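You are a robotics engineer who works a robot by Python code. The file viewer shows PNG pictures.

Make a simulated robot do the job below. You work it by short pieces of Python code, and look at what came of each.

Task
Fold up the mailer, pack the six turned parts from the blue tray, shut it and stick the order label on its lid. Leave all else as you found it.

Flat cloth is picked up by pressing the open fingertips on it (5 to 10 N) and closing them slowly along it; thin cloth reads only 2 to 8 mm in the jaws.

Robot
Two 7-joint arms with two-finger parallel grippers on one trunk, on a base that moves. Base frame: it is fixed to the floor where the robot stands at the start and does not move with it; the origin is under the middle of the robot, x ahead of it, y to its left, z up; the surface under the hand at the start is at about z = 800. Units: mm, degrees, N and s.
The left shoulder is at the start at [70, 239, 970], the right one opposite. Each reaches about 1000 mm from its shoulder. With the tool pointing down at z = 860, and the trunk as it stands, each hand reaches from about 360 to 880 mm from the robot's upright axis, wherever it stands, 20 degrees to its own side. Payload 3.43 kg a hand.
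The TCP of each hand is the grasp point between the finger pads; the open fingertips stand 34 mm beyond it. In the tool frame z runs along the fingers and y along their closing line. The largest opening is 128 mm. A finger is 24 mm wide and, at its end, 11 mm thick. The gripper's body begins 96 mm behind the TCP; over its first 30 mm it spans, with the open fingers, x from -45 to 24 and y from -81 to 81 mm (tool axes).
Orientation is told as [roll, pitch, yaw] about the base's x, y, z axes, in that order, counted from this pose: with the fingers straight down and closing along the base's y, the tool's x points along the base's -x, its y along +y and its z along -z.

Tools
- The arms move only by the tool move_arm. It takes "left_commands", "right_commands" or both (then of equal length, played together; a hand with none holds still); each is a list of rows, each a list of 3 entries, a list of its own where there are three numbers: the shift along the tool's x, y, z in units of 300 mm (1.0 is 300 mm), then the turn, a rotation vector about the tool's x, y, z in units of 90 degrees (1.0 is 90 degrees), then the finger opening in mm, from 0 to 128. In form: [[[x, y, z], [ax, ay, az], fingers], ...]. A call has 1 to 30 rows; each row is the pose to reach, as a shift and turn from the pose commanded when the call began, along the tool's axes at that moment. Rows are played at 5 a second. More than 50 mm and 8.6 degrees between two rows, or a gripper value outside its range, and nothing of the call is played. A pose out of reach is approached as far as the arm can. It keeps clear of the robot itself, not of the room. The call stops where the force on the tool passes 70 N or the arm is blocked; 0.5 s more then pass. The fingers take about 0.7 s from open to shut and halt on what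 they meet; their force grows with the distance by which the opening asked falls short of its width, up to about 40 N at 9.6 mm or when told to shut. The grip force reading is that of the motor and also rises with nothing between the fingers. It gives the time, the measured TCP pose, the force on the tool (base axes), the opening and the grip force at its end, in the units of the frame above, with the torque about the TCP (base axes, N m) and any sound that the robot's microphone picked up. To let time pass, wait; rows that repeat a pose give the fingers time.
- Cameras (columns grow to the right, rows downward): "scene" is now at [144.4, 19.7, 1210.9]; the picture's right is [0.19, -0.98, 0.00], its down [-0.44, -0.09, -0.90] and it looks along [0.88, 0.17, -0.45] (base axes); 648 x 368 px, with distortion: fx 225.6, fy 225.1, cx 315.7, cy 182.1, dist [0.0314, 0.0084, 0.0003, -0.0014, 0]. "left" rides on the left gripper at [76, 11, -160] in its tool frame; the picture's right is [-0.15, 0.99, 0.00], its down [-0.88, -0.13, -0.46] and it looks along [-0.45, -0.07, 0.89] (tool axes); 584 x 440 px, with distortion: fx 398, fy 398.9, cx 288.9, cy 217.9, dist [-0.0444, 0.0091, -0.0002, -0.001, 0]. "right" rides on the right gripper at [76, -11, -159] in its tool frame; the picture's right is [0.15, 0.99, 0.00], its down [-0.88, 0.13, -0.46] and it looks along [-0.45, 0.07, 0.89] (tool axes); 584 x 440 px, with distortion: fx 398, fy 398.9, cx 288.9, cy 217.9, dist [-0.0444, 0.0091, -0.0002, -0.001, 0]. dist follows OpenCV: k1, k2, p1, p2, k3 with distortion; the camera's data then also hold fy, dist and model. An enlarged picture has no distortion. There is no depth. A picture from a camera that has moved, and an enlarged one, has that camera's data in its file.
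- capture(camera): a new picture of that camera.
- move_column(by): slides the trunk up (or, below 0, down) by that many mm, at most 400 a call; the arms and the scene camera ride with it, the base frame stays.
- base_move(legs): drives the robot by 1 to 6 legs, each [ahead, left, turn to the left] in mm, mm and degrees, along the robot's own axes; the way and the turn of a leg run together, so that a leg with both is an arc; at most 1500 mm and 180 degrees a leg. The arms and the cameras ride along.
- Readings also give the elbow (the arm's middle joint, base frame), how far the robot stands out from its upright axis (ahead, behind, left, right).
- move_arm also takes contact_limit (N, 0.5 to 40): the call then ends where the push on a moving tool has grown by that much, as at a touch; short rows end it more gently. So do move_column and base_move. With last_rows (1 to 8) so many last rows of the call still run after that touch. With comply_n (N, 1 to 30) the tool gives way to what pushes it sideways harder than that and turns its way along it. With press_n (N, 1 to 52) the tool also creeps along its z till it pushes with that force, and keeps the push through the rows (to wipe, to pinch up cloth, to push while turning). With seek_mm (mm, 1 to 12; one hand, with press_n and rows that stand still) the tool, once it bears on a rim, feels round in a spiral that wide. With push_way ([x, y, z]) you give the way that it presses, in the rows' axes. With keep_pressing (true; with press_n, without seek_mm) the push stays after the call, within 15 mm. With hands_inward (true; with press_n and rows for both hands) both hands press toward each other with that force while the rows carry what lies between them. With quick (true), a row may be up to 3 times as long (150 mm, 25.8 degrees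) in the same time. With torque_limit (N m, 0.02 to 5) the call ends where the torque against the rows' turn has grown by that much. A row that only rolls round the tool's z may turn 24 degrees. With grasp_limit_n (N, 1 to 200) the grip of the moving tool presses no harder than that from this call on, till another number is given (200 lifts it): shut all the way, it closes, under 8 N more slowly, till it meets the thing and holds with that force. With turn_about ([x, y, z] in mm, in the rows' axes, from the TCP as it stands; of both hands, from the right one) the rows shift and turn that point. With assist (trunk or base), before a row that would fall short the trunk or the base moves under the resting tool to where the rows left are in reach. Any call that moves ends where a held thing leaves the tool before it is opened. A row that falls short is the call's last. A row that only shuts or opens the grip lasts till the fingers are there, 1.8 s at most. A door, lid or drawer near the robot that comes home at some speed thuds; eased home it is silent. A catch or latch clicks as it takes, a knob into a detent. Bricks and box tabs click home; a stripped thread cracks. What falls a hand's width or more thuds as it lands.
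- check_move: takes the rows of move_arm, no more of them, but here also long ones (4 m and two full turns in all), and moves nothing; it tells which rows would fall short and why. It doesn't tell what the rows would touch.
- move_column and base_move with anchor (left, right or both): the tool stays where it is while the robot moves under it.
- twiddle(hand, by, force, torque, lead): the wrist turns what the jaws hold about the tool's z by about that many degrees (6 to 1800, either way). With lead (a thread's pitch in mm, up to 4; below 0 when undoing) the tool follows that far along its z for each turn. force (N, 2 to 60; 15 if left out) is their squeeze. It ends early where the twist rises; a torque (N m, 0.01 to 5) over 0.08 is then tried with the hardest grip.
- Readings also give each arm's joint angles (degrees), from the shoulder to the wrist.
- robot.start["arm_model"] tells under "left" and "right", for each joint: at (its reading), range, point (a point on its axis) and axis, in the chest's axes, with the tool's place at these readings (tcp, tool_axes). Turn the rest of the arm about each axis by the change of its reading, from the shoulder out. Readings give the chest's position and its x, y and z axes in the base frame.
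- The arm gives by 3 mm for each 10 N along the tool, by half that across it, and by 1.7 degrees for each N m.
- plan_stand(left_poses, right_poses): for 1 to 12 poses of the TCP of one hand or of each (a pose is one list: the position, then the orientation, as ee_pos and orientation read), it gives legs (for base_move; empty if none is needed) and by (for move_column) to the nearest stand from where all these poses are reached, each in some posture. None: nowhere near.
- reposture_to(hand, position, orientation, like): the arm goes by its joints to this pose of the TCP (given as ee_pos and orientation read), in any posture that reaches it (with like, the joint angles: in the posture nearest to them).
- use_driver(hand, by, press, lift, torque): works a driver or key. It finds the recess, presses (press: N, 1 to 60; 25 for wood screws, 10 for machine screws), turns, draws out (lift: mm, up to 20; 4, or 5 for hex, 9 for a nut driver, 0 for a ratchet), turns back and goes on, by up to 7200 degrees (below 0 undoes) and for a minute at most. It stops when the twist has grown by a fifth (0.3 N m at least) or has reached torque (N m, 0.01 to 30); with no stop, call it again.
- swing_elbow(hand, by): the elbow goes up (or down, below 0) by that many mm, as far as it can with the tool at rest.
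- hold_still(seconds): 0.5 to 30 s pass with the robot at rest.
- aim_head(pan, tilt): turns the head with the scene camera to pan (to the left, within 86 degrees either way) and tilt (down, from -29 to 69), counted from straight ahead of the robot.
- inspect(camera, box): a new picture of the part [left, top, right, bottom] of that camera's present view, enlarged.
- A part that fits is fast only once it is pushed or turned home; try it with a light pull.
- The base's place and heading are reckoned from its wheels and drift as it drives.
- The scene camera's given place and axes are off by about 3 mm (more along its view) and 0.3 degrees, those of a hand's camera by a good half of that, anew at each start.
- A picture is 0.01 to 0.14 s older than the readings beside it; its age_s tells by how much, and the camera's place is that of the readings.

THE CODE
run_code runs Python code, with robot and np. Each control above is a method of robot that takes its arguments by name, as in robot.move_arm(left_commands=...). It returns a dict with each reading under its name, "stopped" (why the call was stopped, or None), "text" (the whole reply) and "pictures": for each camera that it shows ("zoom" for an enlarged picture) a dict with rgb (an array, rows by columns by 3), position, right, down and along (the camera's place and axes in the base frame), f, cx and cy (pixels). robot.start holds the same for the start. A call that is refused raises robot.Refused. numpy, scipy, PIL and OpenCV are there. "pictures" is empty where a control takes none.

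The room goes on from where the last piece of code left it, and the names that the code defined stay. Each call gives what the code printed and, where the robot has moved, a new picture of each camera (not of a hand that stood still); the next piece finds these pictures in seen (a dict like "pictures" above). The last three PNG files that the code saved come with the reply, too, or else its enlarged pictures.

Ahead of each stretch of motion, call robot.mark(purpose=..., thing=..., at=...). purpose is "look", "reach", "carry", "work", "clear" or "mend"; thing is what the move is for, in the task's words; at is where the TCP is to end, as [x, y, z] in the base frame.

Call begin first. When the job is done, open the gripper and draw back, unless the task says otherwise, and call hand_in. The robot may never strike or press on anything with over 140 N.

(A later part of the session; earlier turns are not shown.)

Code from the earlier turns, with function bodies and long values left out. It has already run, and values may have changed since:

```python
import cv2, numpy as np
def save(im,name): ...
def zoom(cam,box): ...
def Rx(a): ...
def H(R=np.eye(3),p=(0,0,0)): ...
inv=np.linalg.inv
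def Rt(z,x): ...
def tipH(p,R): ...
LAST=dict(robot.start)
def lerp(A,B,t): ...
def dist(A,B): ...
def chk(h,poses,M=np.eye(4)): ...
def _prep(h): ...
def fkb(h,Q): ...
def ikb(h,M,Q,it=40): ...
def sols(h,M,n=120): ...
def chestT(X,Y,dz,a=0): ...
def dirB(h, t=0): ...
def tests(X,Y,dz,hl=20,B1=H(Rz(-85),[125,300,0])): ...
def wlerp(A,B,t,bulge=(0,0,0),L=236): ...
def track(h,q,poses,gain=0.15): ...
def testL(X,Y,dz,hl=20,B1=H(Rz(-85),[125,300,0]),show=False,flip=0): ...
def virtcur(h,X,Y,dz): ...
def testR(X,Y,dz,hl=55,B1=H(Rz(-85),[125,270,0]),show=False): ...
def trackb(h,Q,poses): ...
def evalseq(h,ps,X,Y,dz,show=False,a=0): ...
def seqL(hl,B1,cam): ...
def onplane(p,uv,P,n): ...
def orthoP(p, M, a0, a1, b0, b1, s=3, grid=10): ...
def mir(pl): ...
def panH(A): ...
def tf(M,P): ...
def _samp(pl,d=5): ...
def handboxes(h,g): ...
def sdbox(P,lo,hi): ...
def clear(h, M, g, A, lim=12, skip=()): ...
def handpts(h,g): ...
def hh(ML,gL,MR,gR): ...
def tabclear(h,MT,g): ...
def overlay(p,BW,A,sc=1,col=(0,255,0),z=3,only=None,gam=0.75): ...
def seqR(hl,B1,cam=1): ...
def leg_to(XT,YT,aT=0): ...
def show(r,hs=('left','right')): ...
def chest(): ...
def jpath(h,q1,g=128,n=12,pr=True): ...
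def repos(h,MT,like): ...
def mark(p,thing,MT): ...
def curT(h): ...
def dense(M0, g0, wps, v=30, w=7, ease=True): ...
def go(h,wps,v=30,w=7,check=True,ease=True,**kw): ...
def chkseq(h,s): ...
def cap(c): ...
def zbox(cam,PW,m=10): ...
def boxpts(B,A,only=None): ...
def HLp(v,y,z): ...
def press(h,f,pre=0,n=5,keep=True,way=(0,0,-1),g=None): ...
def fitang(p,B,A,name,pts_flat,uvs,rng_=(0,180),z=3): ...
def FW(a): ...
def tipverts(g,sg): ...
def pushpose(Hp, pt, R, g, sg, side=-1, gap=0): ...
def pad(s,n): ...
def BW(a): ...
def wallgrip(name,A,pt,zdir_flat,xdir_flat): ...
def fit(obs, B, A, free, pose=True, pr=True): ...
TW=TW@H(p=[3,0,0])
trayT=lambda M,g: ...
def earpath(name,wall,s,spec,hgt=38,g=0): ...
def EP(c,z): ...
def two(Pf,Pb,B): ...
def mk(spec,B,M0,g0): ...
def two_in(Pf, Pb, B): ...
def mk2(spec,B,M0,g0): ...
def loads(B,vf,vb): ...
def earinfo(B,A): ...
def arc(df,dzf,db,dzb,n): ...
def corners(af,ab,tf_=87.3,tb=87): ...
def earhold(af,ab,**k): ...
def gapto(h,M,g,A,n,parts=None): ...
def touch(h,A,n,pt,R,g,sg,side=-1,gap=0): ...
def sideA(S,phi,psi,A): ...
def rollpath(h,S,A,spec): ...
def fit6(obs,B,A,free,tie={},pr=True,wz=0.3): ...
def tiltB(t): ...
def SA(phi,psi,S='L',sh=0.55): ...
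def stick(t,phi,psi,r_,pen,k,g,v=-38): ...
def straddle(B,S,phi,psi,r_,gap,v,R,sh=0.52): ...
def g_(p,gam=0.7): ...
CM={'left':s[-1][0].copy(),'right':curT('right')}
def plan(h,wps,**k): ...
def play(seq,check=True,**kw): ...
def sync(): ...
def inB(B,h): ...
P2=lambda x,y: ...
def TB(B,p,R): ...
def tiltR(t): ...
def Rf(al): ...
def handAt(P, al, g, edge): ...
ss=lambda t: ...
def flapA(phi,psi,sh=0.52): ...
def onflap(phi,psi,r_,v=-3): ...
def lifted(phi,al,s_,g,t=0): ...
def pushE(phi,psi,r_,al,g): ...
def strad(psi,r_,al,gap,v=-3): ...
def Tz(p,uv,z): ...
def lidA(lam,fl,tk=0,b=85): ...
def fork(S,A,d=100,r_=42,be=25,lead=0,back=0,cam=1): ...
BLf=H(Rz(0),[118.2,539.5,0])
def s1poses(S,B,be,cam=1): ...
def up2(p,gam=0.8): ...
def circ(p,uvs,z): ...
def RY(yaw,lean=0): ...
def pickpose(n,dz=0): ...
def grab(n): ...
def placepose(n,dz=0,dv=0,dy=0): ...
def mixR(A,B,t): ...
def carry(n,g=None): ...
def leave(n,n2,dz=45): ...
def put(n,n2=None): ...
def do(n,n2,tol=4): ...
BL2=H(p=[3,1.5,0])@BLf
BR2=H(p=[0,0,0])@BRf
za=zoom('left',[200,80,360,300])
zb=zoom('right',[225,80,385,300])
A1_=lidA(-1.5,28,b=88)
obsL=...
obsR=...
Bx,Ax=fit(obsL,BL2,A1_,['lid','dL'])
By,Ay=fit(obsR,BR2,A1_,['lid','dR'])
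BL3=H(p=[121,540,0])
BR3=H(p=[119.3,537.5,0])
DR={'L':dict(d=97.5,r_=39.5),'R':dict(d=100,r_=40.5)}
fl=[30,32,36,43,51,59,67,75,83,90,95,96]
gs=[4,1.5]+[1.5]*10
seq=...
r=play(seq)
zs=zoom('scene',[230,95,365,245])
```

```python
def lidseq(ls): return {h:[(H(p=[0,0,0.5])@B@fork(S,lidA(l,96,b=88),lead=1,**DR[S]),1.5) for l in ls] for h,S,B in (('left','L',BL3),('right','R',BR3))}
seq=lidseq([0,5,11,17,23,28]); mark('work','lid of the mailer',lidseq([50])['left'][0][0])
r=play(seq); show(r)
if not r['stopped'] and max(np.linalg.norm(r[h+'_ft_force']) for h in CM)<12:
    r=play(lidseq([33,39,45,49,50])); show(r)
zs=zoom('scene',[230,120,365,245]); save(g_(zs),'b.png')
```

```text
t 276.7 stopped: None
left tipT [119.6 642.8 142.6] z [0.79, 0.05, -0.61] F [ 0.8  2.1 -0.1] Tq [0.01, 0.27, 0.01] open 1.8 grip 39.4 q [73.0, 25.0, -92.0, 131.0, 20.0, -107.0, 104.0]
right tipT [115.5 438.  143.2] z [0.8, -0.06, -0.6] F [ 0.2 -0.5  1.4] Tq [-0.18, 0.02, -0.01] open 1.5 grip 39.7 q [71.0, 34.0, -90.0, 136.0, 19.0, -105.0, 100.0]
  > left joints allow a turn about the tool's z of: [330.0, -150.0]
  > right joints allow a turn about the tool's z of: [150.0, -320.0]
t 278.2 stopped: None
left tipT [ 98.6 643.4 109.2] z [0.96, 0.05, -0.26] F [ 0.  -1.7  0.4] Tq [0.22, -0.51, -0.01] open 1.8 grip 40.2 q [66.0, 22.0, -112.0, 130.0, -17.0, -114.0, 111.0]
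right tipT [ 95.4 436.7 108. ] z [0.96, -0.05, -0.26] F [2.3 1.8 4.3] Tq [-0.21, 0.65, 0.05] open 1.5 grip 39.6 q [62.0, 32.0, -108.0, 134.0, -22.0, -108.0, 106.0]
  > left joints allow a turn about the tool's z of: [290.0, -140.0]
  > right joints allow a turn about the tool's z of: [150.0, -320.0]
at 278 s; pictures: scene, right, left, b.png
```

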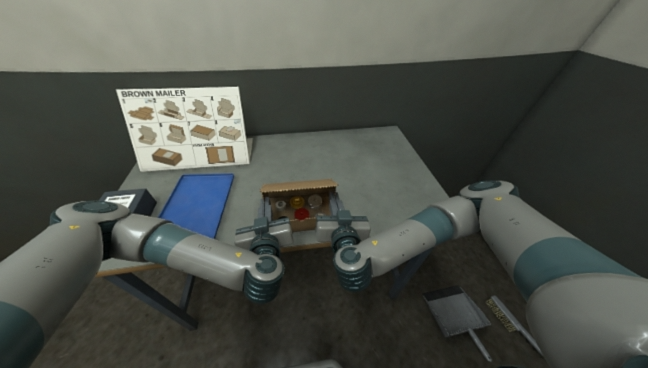

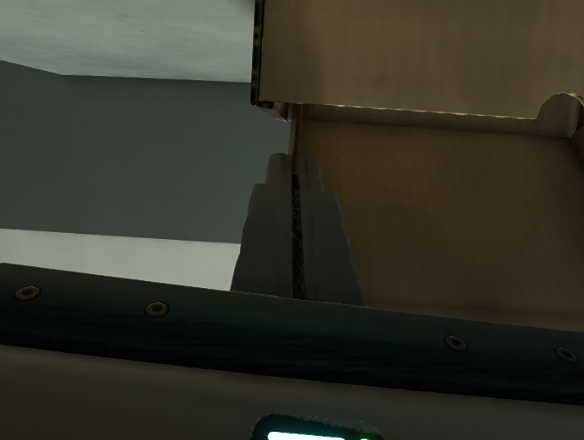

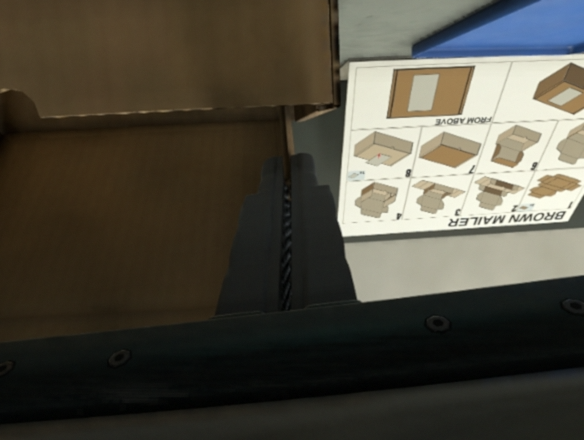

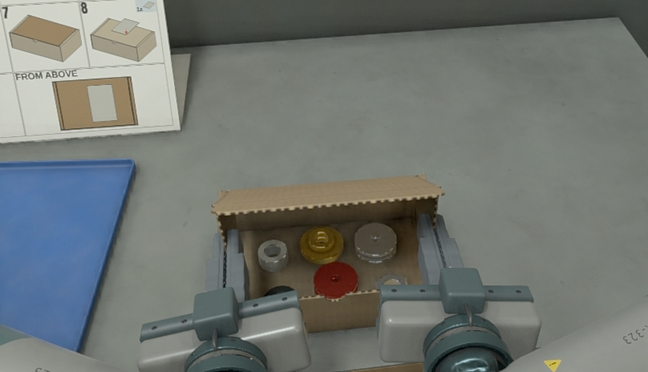

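```python
def lidfromgrip(h,S,lam=50,fl=96):
    Hl=curT(h)@inv(fork(S,lidA(lam,fl,b=88),lead=1,**DR[S])); return Hl
for h,S in (('left','L'),('right','R')):
    Bq_=lidfromgrip(h,S); Hs=panH(lidA(50,96,b=88)); print(h,'hinge',tf(Bq_@Hs['lid'],[149,0,1.5])[0].round(1),'tuck hinge',tf(Bq_@Hs['lid'],[298,0,1.5])[0].round(1))
print('nominal',tf(BR3@Hs['lid'],[[149,0,1.5],[298,0,1.5],[365,0,1.5]]).round(1))
def Rpush(h,tau,lean):
    sg=1 if h=='right' else -1; t=np.radians(tau)
    return Rx(sg*lean)@Rt([np.cos(t),0,-np.sin(t)],[-1,0,0]) 
print(Rpush('right',65,22).round(2),Rpush('left',55,22).round(2))
def tuckpose(B,lam,a,rm,y=12,tau=65,lean=22,gap=0,b=88): return B@pushpose(panH(lidA(lam,92,a,b=b))['tuck'],(298+rm,y),Rpush('right',tau,lean),0,0,gap=gap)
def lidpose(B,lam,d=122,y=50,tau=58,lean=22,gap=0,b=88): return B@pushpose(panH(lidA(lam,92,0,b=b))['lid'],(149+d,y),Rpush('left',tau,lean),0,0,gap=gap)
R0_=CM['right']; back=lambda M,d,dy=0: H(p=[0,dy,0])@M@H(p=[0,0,-d])
Mpre=tuckpose(BR3,50,0,48,gap=10)
wR=[(back(R0_,0,-3),14,10),(back(R0_,33,-5),14,16),(tipH([58,402,150],mixR(R0_,Mpre,0.35)),8,25),(tipH([56,405,218],mixR(R0_,Mpre,0.75)),0,30),(tipH([56,470,236],mixR(R0_,Mpre,0.95)),0,32),(H(p=[0,-15,12])@Mpre,0,30),(Mpre,0,16)]
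sR=plan('right',wR,w=8); A50=lidA(50,92,0,b=88)
for i,(M,g) in enumerate(sR): print(i,tf(M,[0,0,34])[0].round(),round(g),clear('right',inv(BR3)@M,g,A50,lim=8))
sT=[(tuckpose(BR3,50,a,rm),0) for a,rm in [(0,48),(10,49),(20,50),(30,51),(40,52),(50,52),(58,52)]]
print(chk('right',[m for m,g in sR+sT],TW))
for a in (50,55,60,65,70): print(a,clear('left',inv(BL3)@CM['left'],2,lidA(50,96,a,b=88),lim=15,skip=('dL',)))
```

```text
left hinge [198.1 540.7  75.9] tuck hinge [ 83.9 540.5 171.6]
right hinge [197.7 539.1  74.2] tuck hinge [ 83.5 539.3 170. ]
nominal [[198.3 537.5  74. ]
 [ 84.2 537.5 169.7]
 [ 32.9 537.5 212.8]]
[[-0.9  0.   0.4]
 [ 0.2  0.9  0.3]
 [-0.4  0.4 -0.8]] [[-0.8  0.   0.6]
 [-0.2  0.9 -0.3]
 [-0.5 -0.4 -0.8]]
0 [ 94. 432. 108.] 14 [('dR', 'tip-', 3.9)]
1 [ 78. 432. 113.] 14 [('dR', 'tip+', 4.0)]
2 [ 64. 431. 117.] 14 [('dR', 'tip+', 6.7)]
3 [ 62. 418. 131.] 11 []
4 [ 59. 406. 145.] 9 []
5 [ 58. 403. 167.] 6 []
6 [ 57. 404. 192.] 3 []
7 [ 56. 405. 217.] 0 []
8 [ 56. 435. 226.] 0 []
9 [ 56. 467. 235.] 0 []
10 [ 59. 496. 234.] 0 []
11 [ 62. 526. 232.] 0 []
12 [ 63. 543. 224.] 0 []
13 [ 63. 550. 219.] 0 []
right hand would fall short: row 5, 6, 7, 8, 9, 10, 11, 12, 13, 14, 15, 16, 17, 18 (row 5: joint 4 at its end (1 is at the shoulder); short by 24.0 mm and 8.0 degrees; another posture of the arm reaches the last pose; with assist the robot looks for a place from which the rows are in reach)
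50 [('tuck', 'fin-', 12.9)]
55 [('tuck', 'fin-', 7.7)]
60 [('tuck', 'fin-', 2.8)]
65 [('tuck', 'fin-', -1.8)]
70 [('tuck', 'fin-', -4.3)]
at 278 s; pictures: scene
```

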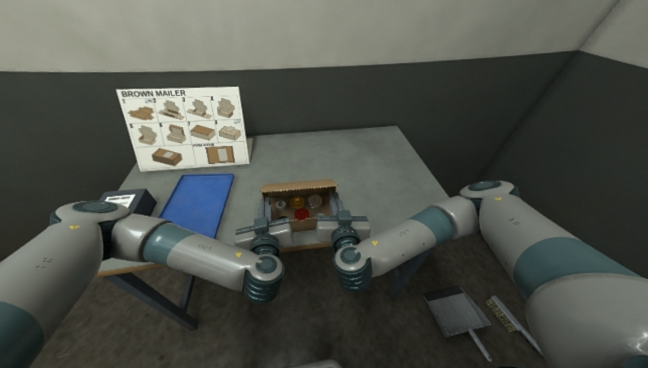

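```python
def track(h,poses,q0=None,M0=None):
    C=inv(chest())@TW; q=np.array([LAST[h+'_joint angles']],float) if q0 is None else q0; M=curT(h) if M0 is None else M0; out=[];es=[]
    for P in poses:
        for t in (0.5,1): q,e,pts=ikb(h,C@lerp(M,P,t),q,20)
        M=P; out.append(q[0]); es.append(e[0])
    return np.array(out),np.array(es)
s2T=[(tuckpose(BR3,l,a,rm),0) for l,a,rm in [(52,70,51),(54,82,50),(56,94,48),(59,104,47),(64,104,46),(69,104,46)]]
L0_=CM['left']; Lpre=lidpose(BL3,50,gap=8)
wL=[(back(L0_,0,3),14,10),(back(L0_,33,6),14,16),(tipH([62,685,145],mixR(L0_,Lpre,0.35)),8,25),(tipH([85,675,195],mixR(L0_,Lpre,0.8)),0,30),(H(p=[0,20,18])@Lpre,0,30),(Lpre,0,16)]
sL=dense(L0_,2,wL,w=8); sL2=[(lidpose(BL3,l),0) for l in (50,56,62,70,80,90)]
for dX in (60,80,100,120):
    D=H(p=[dX,0,0])
    Q,e=track('right',[D@R0_]+[D@m for m,g in sR+sT+s2T]); print(dX,'R',Q.min(0).round(),Q.max(0).round(),e.max().round(1))
    Q,e=track('left',[D@L0_]+[D@m for m,g in sL+sL2]); print(dX,'L',Q.min(0).round(),Q.max(0).round(),e.max().round(1))
```

```text
60 R [  64.   33. -106.  119.  -18. -103.   91.] [ 91.  52. -85. 139.  69. -67. 108.] 0.0
60 L [  68.   24. -110.  113.  -14. -108.   93.] [ 87.  43. -90. 136.  56. -66. 112.] 0.0
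80 R [  65.   32. -105.  116.  -17. -100.   88.] [ 92.  51. -86. 136.  70. -65. 108.] 0.0
80 L [  69.   24. -109.  110.  -13. -105.   91.] [ 88.  42. -91. 133.  58. -63. 112.] 0.0
100 R [  66.   32. -104.  112.  -15.  -97.   86.] [ 93.  50. -87. 132.  71. -63. 109.] 0.0
100 L [  70.   24. -109.  106.  -12. -101.   89.] [ 89.  41. -92. 129.  59. -61. 112.] 0.0
120 R [  67.   31. -104.  108.  -14.  -94.   83.] [ 93.  49. -88. 129.  72. -60. 109.] 0.0
120 L [  71.   24. -108.  102.  -11.  -98.   86.] [ 90.  40. -93. 126.  61. -58. 112.] 0.0
at 278 s; pictures: none, as the robot has not moved
```

```python
D=H(p=[85,0,0]); BR4=D@H(p=[-0.5,1,0.5])@BR3; BL4=D@H(p=[0,0,1])@BL3
sl=[6,20,38,56,72,82,85]
sLs=[(H(p=[x,0,0])@L0_,1.5) for x in sl]; sRs=[(H(p=[x,0,0])@R0_,1.5) for x in sl]
mark('carry','mailer',sLs[-1][0]); r=play({'left':sLs,'right':sRs}); show(r)
if not r['stopped']:
    R1_=CM['right']; Mpre=tuckpose(BR4,50,0,48,gap=10)
    wR=[(back(R1_,16,-5),14,16),(back(R1_,36,-6),14,18),(tipH([141,402,150],mixR(R1_,Mpre,0.35)),8,28),(tipH([141,405,214],mixR(R1_,Mpre,0.75)),0,34),(tipH([141,470,236],mixR(R1_,Mpre,0.95)),0,36),(H(p=[0,-15,12])@Mpre,0,32),(Mpre,0,16)]
    sR=[(back(R1_,0,-3),14)]*2; sR+=dense(sR[-1][0],14,wR,w=8)
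    mark('reach','tuck flap of the lid',Mpre); r=play({'right':sR}); show(r)
```

```text
t 280.2 stopped: None
left tipT [183.7 641.7 106.6] z [0.96, 0.05, -0.26] F [-0.4  1.   0.1] Tq [0.07, 0.03, 0.0] open 1.8 grip 39.8 q [70.0, 24.0, -108.0, 118.0, -12.0, -100.0, 111.0]
right tipT [179.9 437.5 107.1] z [0.96, -0.05, -0.26] F [-2.3 -0.7  4.3] Tq [-0.21, 0.12, -0.12] open 1.5 grip 40.0 q [66.0, 33.0, -104.0, 123.0, -16.0, -96.0, 108.0]
  > left joints allow a turn about the tool's z of: [320.0, -140.0]
  > right joints allow a turn about the tool's z of: [150.0, -320.0]
t 283.9 stopped: None
left tipT [183.9 641.2 106.5] z [0.96, 0.05, -0.27] F [ 0.2 -0.8 -0.8] Tq [0.09, 0.39, -0.1] open 1.8 grip 40.0 q [70.0, 24.0, -108.0, 119.0, -11.0, -99.0, 112.0]
right tipT [148.3 551.8 217.6] z [0.42, 0.34, -0.84] F [-0.1 -0.3  0.4] Tq [-0.01, -0.01, 0.0] open 0.0 grip 30.7 q [90.0, 32.0, -86.0, 116.0, 68.0, -71.0, 92.0]
  > right joints allow a turn about the tool's z of: [110.0, -290.0]
at 284 s; pictures: scene, right, left
```

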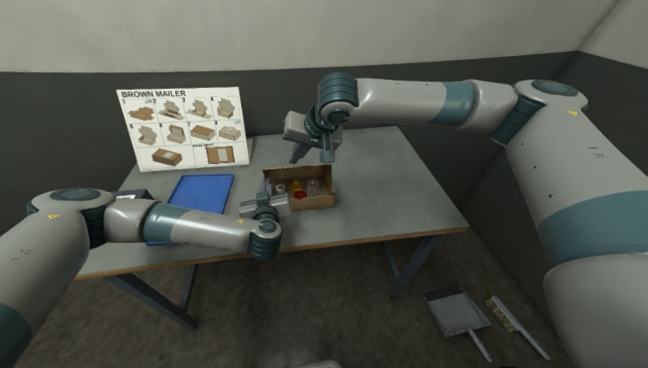

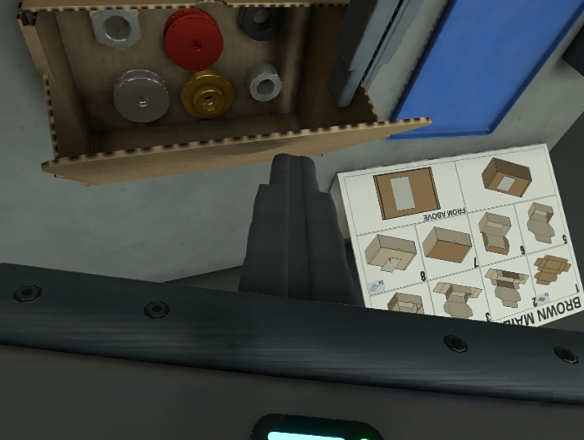

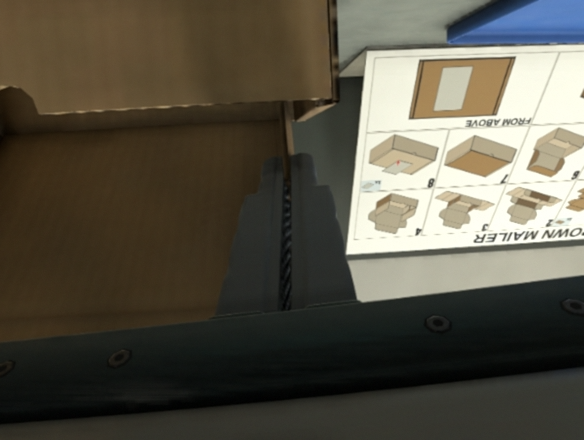

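```python
pr=cap('right'); zs=zoom('scene',[240,140,350,220])
save(overlay(pr,TW@BR4,A50,2,z=1.5,only=['f','oR','sR','lid','dR','tuck']),'a.png')
save(overlay(zs,TW@H(p=[8,4,0])@BR4,A50,2,z=1.5,only=['f','oR','sR','lid','dR','tuck']),'b.png')
```

```text
at 284 s; pictures: a.png, b.png
```

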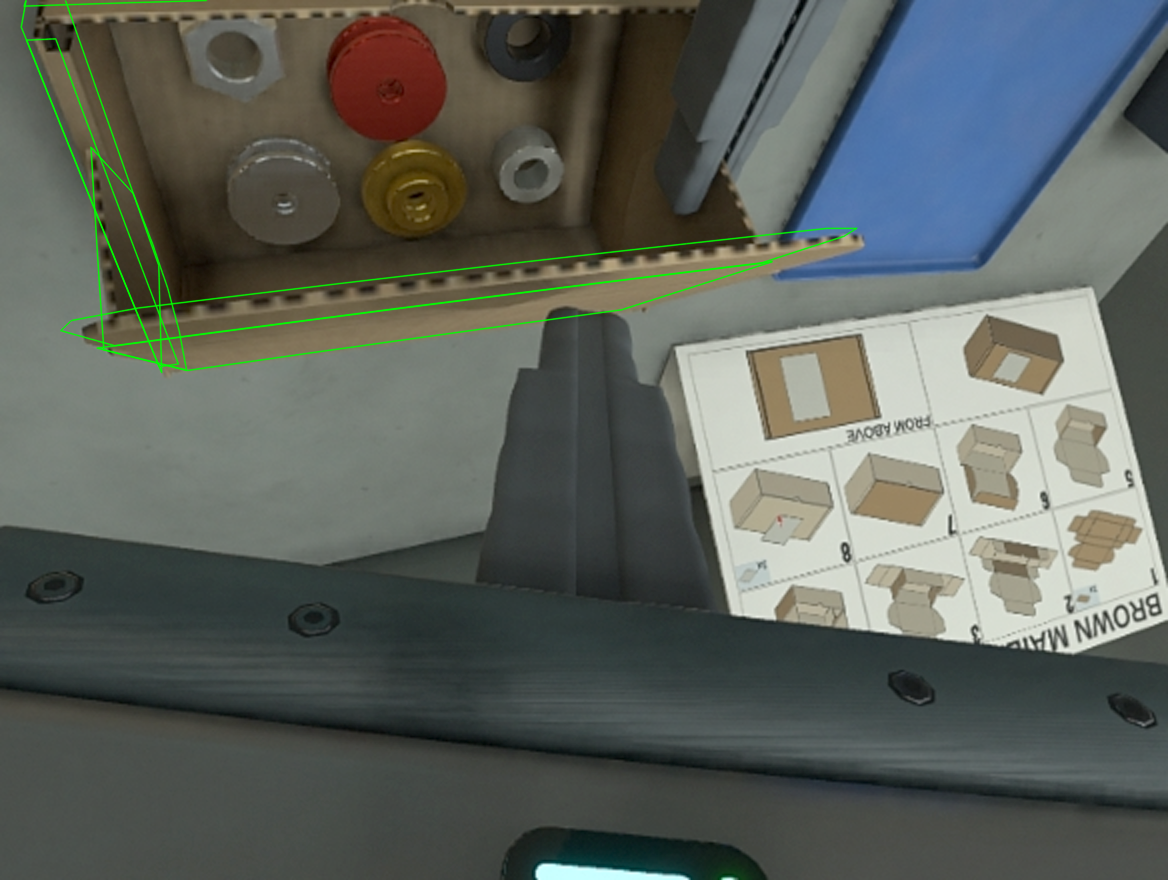

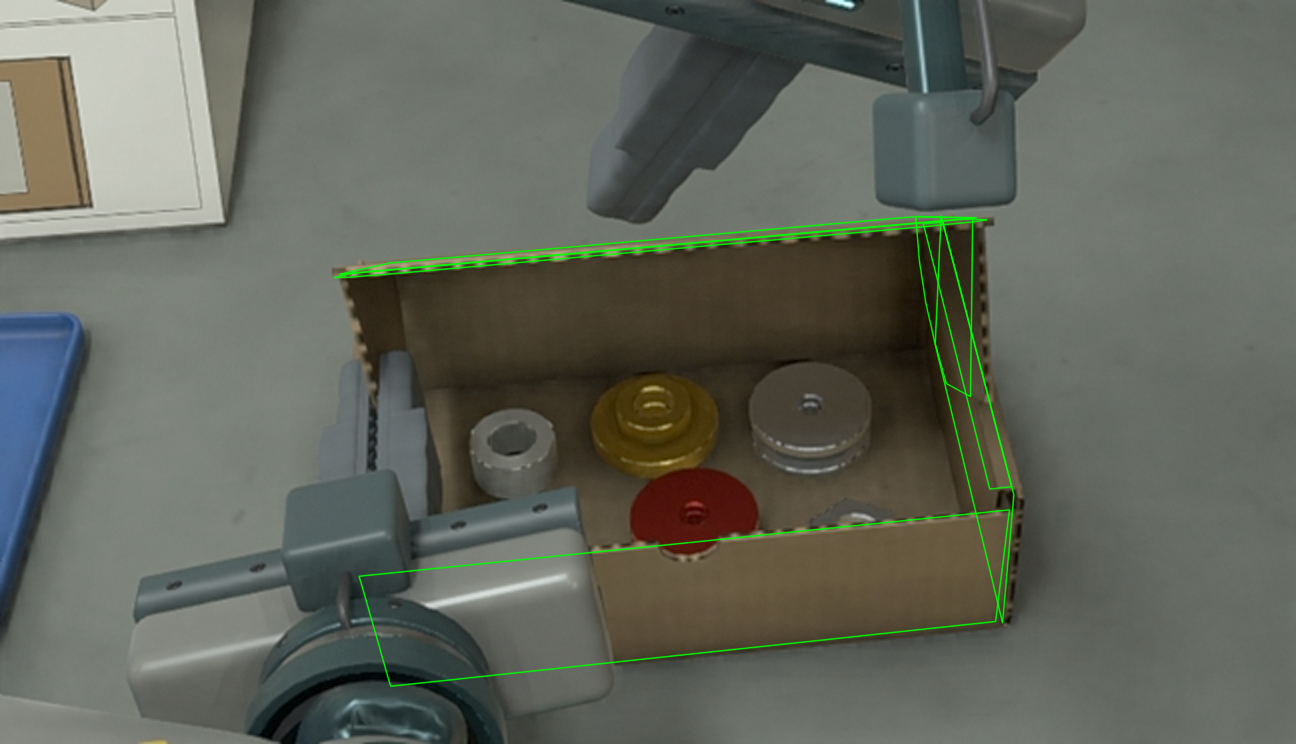

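```python
obs=[(pr,'dR',(269,-170,1.5),P2(91,150)),(pr,'dR',(291,-106.5,1.5),P2(115,345)),(pr,'lid',(149,-106.5,0),P2(178,371)),(pr,'f',(-148,-114.5,1.5),P2(42,19)),(pr,'f',(-148,0,1.5),P2(423,13)),
 (pr,'tuck',(345,102,1.5),P2(863,243)),(pr,'tuck',(345,-102,1.5),P2(84,335)),(pr,'dL',(269,170,1.5),P2(723,166)),(pr,'base',(75,107.5,3),P2(596,229)),(pr,'sR',(-73.5,-198,0),P2(65,52))]
Bx,Ax=fit(obs,BR4,A50,['f','lid','tuck','dR','dL']); Hs=panH(Ax); print(tf(Bx@Hs['lid'],[[149,0,1.5],[298,0,1.5]]).round(1),tf(Bx@Hs['tuck'],[365,0,1.5]).round(1),tf(Bx@Hs['f'],[-148,0,3]).round(1))
print(tf(BR4@panH(A50)['lid'],[[149,0,1.5],[298,0,1.5],[365,0,1.5]]).round(1))
```

```text
B [208.8 540.3] -2.2 {'f': 86.7, 'lid': 51.1, 'tuck': 4.5, 'dR': 88.3, 'dL': 84.5} res [  0.2   2.1   1.2   6.2   3.6   2.    1.9  -2.2   0.8   1.8  -9.7   6.4   0.4  -3.7   1.5 -16.7  -9.    1.2   4.   -4.6]
[[287.8 537.3  74.5]
 [175.2 541.6 171.9]] [[121.3 543.7 211.7]] [[129.7 543.4  73.5]]
[[282.8 538.5  74.5]
 [168.7 538.5 170.2]
 [117.4 538.5 213.3]]
at 284 s; pictures: none, as the robot has not moved
```

```python
BR5=H(p=[3.5,1.5,-0.5])@BR4
sT=[(tuckpose(BR5,50,a,rm,y=10),0) for a,rm in [(0,48),(8,48.5),(18,49.5),(28,50.5),(38,51.5),(47,52),(54,52)]]
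mark('work','tuck flap of the lid',sT[-1][0]); r=play({'right':sT}); show(r)
pr=cap('right'); zs=zoom('scene',[240,140,350,220]); A54=lidA(50,92,54,b=88)
save(overlay(pr,TW@BR5,A54,2,z=0,only=['f','oR','sR','lid','dR','tuck']),'a.png')
save(overlay(zs,TW@H(p=[4.5,1.5,0.5])@BR5,A54,2,z=0,only=['f','oR','sR','lid','dR','tuck']),'b.png')
```

```text
t 285.7 stopped: None
left tipT [180.5 640.  106.4] z [0.97, 0.04, -0.26] F [-3.7 -1.7 -1.1] Tq [-0.07, -0.1, -0.28] open 1.8 grip 40.2 q [70.0, 24.0, -109.0, 119.0, -12.0, -99.0, 112.0]
right tipT [120.7 551.2 165.7] z [0.43, 0.34, -0.83] F [3.2 0.8 5.3] Tq [0.07, -0.15, -0.03] open 0.0 grip 30.3 q [86.0, 33.0, -90.0, 121.0, 60.0, -69.0, 98.0]
  > right joints allow a turn about the tool's z of: [110.0, -310.0]
at 286 s; pictures: scene, right, a.png, b.png
```

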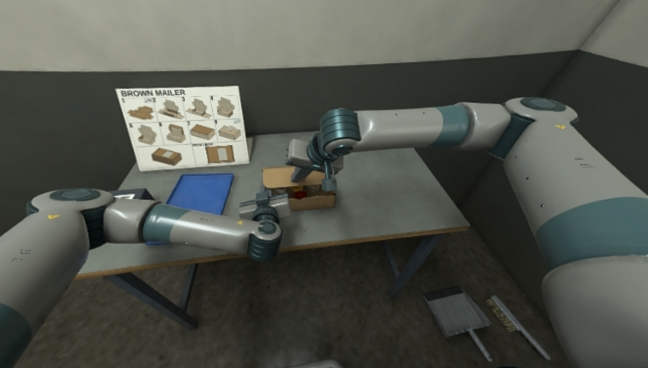

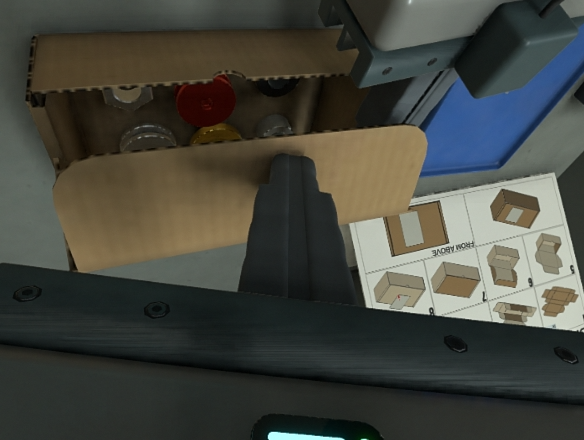

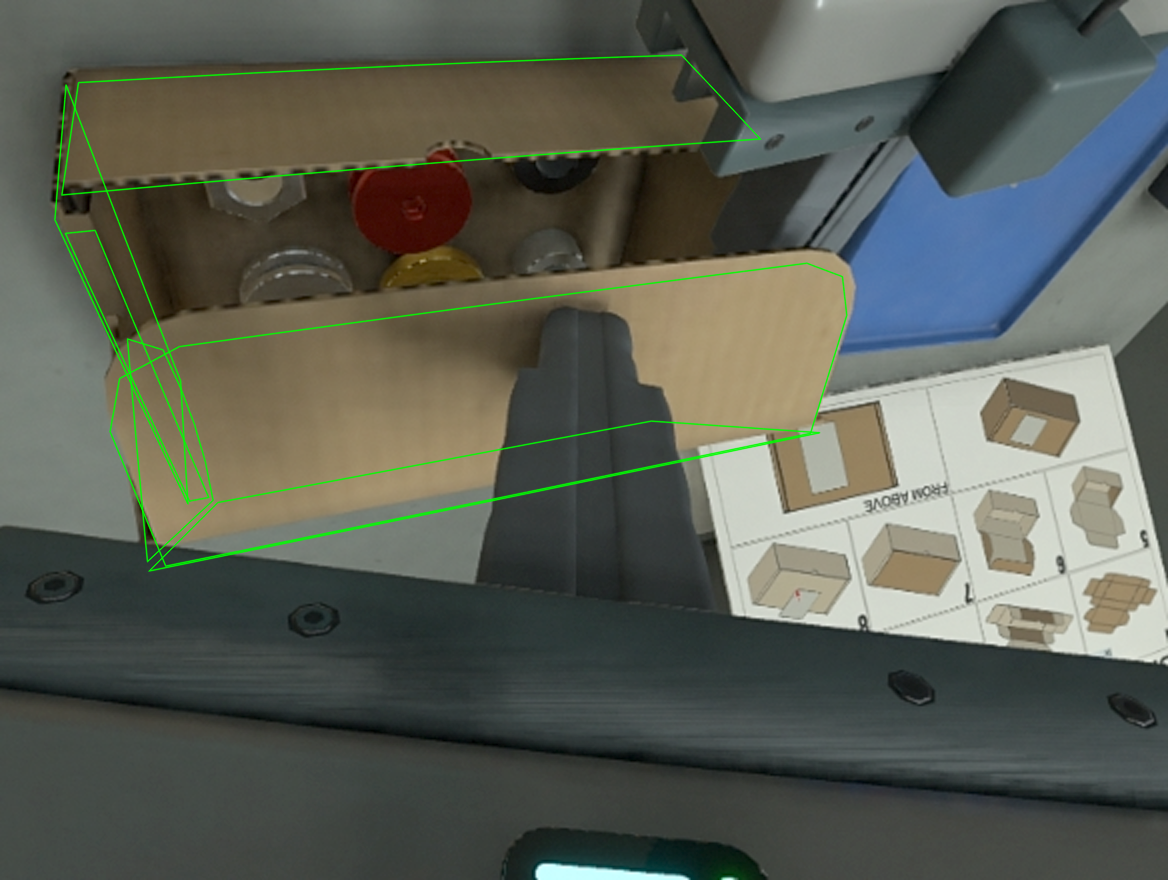

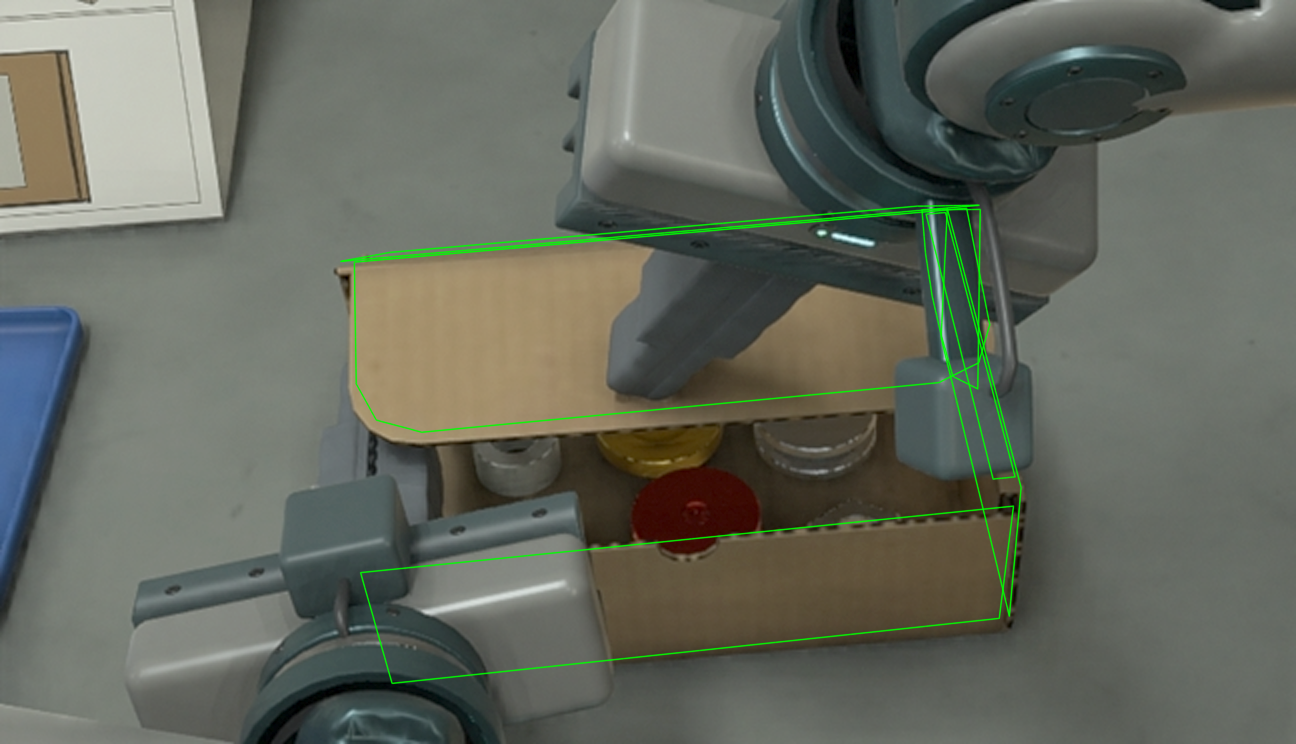

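```python
obs=[(pr,'tuck',(298,-102,0),P2(158,545)),(pr,'tuck',(298,102,0),P2(815,425)),(pr,'tuck',(365,-82,0),P2(176,319)),(pr,'tuck',(365,82,0),P2(810,253)),(pr,'tuck',(345,-102,0),P2(105,392)),(pr,'tuck',(345,102,0),P2(856,295)),
 (pr,'f',(-148,-114.5,1.5),P2(62,193)),(pr,'f',(-148,0,1.5),P2(459,163)),(pr,'oR',(-77.5,-117,0),P2(66,72)),(pr,'dR',(269,-170,1.5),P2(113,320))]
Bx,Ax=fit(obs,BR5,A54,['f','lid','tuck','dR']); Hs=panH(Ax)
print('tuck hinge',tf(Bx@Hs['lid'],[298,0,1.5]).round(1),'tip',tf(Bx@Hs['tuck'],[365,0,1.5]).round(1),'front wall top',tf(Bx@Hs['f'],[-148,0,3]).round(1))
V=tf(inv(Bx@Hs['tuck'])@curT('right'),tipverts(0,0)); print('finger verts r,y,n',(V-[298,0,0]).round(1).tolist())
Bl_=lidfromgrip('left','L'); print('from left grip',tf(Bl_@panH(lidA(50,96,b=88))['lid'],[[149,0,1.5],[298,0,1.5]]).round(1))
print(clear('left',inv(Bx)@curT('left'),2,Ax,lim=15,skip=('dL',)), LAST['right_mean force'] if 'right_mean force' in LAST else '')
save(overlay(pr,TW@Bx,Ax,2,z=0,only=['f','oR','sR','lid','dR','tuck']),'a.png')
```

```text
B [204.  539.8] -1.1 {'f': 87.2, 'lid': 53.3, 'tuck': 52.7, 'dR': 88.0} res [ 0.6 -0.5 -1.9 -2.1  1.3 -1.9  1.  -3.6  0.3  5.1 -2.9  2.6  1.4 -0.8 -0.7  0.3 -1.1 -1.4 -0.1 -0.6]
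tuck hinge [[166.8 540.5 167.2]] tip [[101.8 541.6 151. ]] front wall top [[125.5 541.2  73. ]]
finger verts r,y,n [[34.9, -1.4, -6.3], [33.4, 18.0, -14.1], [57.3, 1.9, -2.3], [55.8, 21.3, -10.2]]
from left grip [[279.1 536.2  74. ]
 [164.8 537.7 169.5]]
[('tuck', 'fin-', 7.7)] [-0.09, -0.15, 0.05]
at 286 s; pictures: a.png
```

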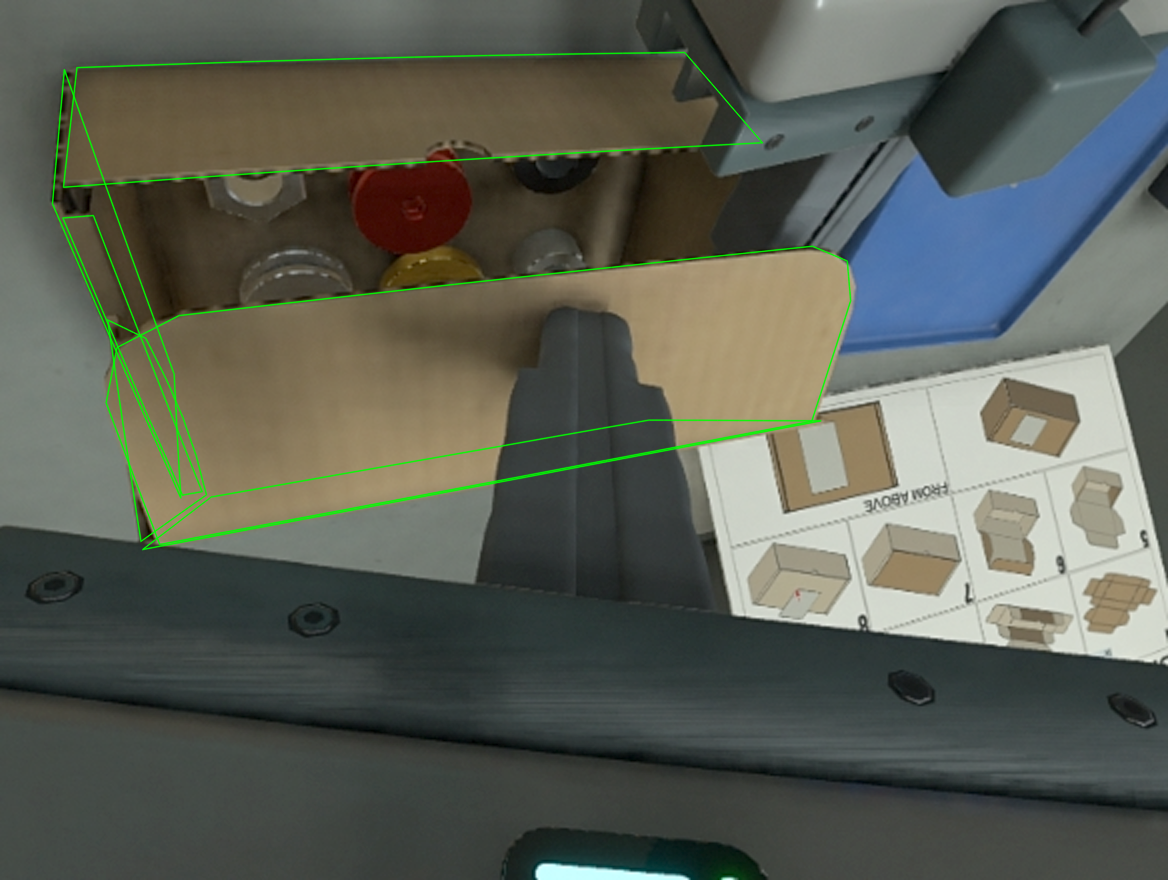

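```python
B6=Bx.copy()
def tuckv(B,lam,a,rfar=35,y=-1.4,tau=65,lean=22,b=88):
    # the fingertip's right-hand edge rolls on the flap without slipping; rfar: where its far corner bears
    R=Rpush('right',tau,lean); Hp=B@panH(lidA(lam,90,a,b=b))['tuck']; V=tipverts(0,0)[[0,2]]@R.T; n=-Hp[:3,2]
    if V[0]@n<=V[1]@n: return H(R,tf(Hp,[298+rfar,y,-1.5])[0]-V[0])
    return H(R,tf(Hp,[298+rfar+22.5,y+3.3,-2])[0]-V[1])
print(np.round(dist(tuckv(B6,51.3,52.7),curT('right')),1))
S2=[(51.5,56),(52,64),(53,73),(54,82),(55.5,91),(57,98),(59,103),(61,104.5),(64,104.5),(67,104),(70,103)]
for tau,lean,y in [(58,22,50),(58,22,65),(70,22,30),(75,20,20),(80,20,15)]:
    print(tau,lean,y,[round(hh(lidpose(B6,l,y=y,tau=tau,lean=lean),0,tuckv(B6,l,a),0)) if True else 0 for l,a in S2[::2]])
for l,a in S2: M=tuckv(B6,l,a); print(l,a,tf(M,[0,0,34])[0].round(),clear('right',inv(B6)@M,0,dict(lidA(l,90,a,b=88),f=87),lim=12),'tip',tf(panH(lidA(l,90,a,b=88))['tuck'],[365,0,0])[0].round(1))
```

```text
[0.5 0.8]
58 22 50 [14, 10, 7, 4, 5, 7]
58 22 65 [28, 24, 19, 18, 19, 21]
70 22 30 [15, 14, 10, 6, 4, 3]
75 20 20 [26, 25, 20, 13, 11, 10]
80 20 15 [36, 36, 30, 23, 21, 20]
51.5 56 [121. 551. 161.] [('tuck', 'tip-', 2.5)] tip [-101.9    0.   148. ]
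52 64 [122. 551. 152.] [('tuck', 'tip-', 1.3)] tip [-99.3   0.  137.7]
53 73 [124. 551. 145.] [('tuck', 'tip-', 1.3)] tip [-95.1   0.  125.5]
54 82 [126. 551. 138.] [('tuck', 'tip-', 1.2)] tip [-89.1   0.  114.4]
55.5 91 [128. 551. 130.] [('tuck', 'tip-', 1.1)] tip [-82.    0.  103.3]
57 98 [130. 551. 124.] [('tuck', 'tip-', 1.1)] tip [-75.6   0.   95. ]
59 103 [131. 551. 118.] [('tuck', 'tip-', 1.1)] tip [-70.8   0.   87.4]
61 104.5 [131. 551. 112.] [('tuck', 'tip-', 1.1)] tip [-69.5   0.   81.7]
64 104.5 [129. 551. 105.] [('tuck', 'tip-', 1.1)] tip [-69.7   0.   73.9]
67 104 [127. 551.  98.] [('tuck', 'tip-', 1.0)] tip [-70.1   0.   66.2]
70 103 [125. 551.  90.] [('f', 'tip-', 9.8), ('tuck', 'tip-', 1.0)] tip [-70.6   0.   58.6]
at 286 s; pictures: none, as the robot has not moved
```

```python
LP=dict(y=18,tau=80,lean=23)
L1_=CM['left']; Lpre=lidpose(B6,51.3,gap=5,**LP); print(tf(Lpre,[0,0,34]).round())
wL=[(back(L1_,16,5),11,16),(back(L1_,38,8),11,18),(tipH([148,682,138],mixR(L1_,Lpre,0.25)),6,28),(tipH([175,678,185],mixR(L1_,Lpre,0.7)),0,32),(tipH([198,620,190],mixR(L1_,Lpre,0.95)),0,34),(H(p=[4,15,14])@Lpre,0,30),(Lpre,0,14)]
sL=[(back(L1_,0,3),11)]*2; sL+=dense(sL[-1][0],11,wL,w=8)
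Ax2=dict(Ax,dL=89)
for i,(M,g) in enumerate(sL): print(i,tf(M,[0,0,34])[0].round(),round(g),hh(M,g,curT('right'),0),clear('left',inv(B6)@M,g,Ax2,lim=8))
print(chkseq('left',sL))
```

```text
[[200. 558. 164.]]
0 [185. 645. 107.] 11 31 [('tuck', 'fin-', 5.2), ('dL', 'tip+', -1.5)]
1 [185. 645. 107.] 11 31 [('tuck', 'fin-', 5.2), ('dL', 'tip+', -1.5)]
2 [178. 646. 109.] 11 35 [('tuck', 'fin-', 5.1), ('dL', 'tip+', -0.5)]
3 [162. 647. 113.] 11 46 [('tuck', 'fin-', 5.2), ('dL', 'tip+', 1.5)]
4 [149. 651. 119.] 11 58 [('tuck', 'fin-', 3.3), ('dL', 'tip-', 7.8)]
5 [149. 666. 128.] 8 64 [('tuck', 'fin-', 5.6)]
6 [148. 681. 138.] 6 66 []
7 [155. 681. 149.] 5 68 []
8 [162. 680. 160.] 3 70 []
9 [169. 679. 172.] 2 74 []
10 [175. 678. 184.] 0 82 []
11 [185. 653. 187.] 0 69 []
12 [195. 627. 189.] 0 60 []
13 [200. 599. 185.] 0 52 []
14 [203. 572. 178.] 0 52 []
15 [201. 563. 169.] 0 48 []
16 [200. 558. 164.] 0 45 [('lid', 'tip+', 5.0)]
every row is in reach
at 286 s; pictures: scene
```

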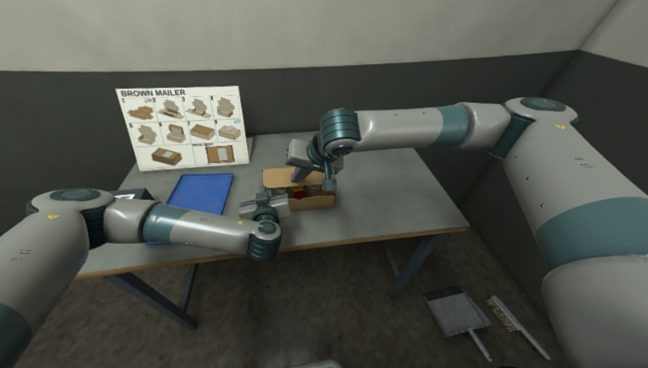

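```python
lo=H(p=[0,0,-3])
wL=[(lo@back(L1_,16,5),11,16),(lo@back(L1_,38,9),11,18),(tipH([147,684,128],mixR(L1_,Lpre,0.2)),6,28),(tipH([175,680,185],mixR(L1_,Lpre,0.7)),0,32),(tipH([198,620,190],mixR(L1_,Lpre,0.95)),0,34),(H(p=[4,15,14])@Lpre,0,30),(Lpre,0,14)]
sL=[(H(p=[-2,0,0])@back(L1_,0,3),11)]*2; sL+=dense(sL[-1][0],11,wL,w=8)
print(min([c[2] for M,g in sL for c in clear('left',inv(B6)@M,g,Ax2,lim=8) if c[0]=='tuck']))
mark('reach','lid of the mailer',Lpre); r=play({'left':sL}); show(r)
pr=cap('right'); pl=cap('left')
save(overlay(pr,TW@B6,Ax,2,z=0,only=['f','oR','sR','lid','dR','tuck']),'a.png')
save(overlay(pl,TW@B6,Ax,2,z=0,only=['f','oL','sL','lid','dL','tuck']),'b.png')
```

```text
5.7
t 289.6 stopped: None
left tipT [197.6 556.3 165.9] z [0.16, -0.38, -0.91] F [-0.7  0.7 -0.2] Tq [-0.01, 0.01, 0.01] open 0.0 grip 30.7 q [89.0, 24.0, -90.0, 90.0, 90.0, -65.0, 66.0]
right tipT [117.9 551.8 163.8] z [0.42, 0.34, -0.84] F [-2.6 -0.3  3.2] Tq [0.03, 0.1, 0.03] open 0.0 grip 30.7 q [86.0, 33.0, -90.0, 121.0, 60.0, -69.0, 98.0]
  > left joints allow a turn about the tool's z of: [230.0, -100.0]
at 290 s; pictures: scene, left, a.png, b.png
```

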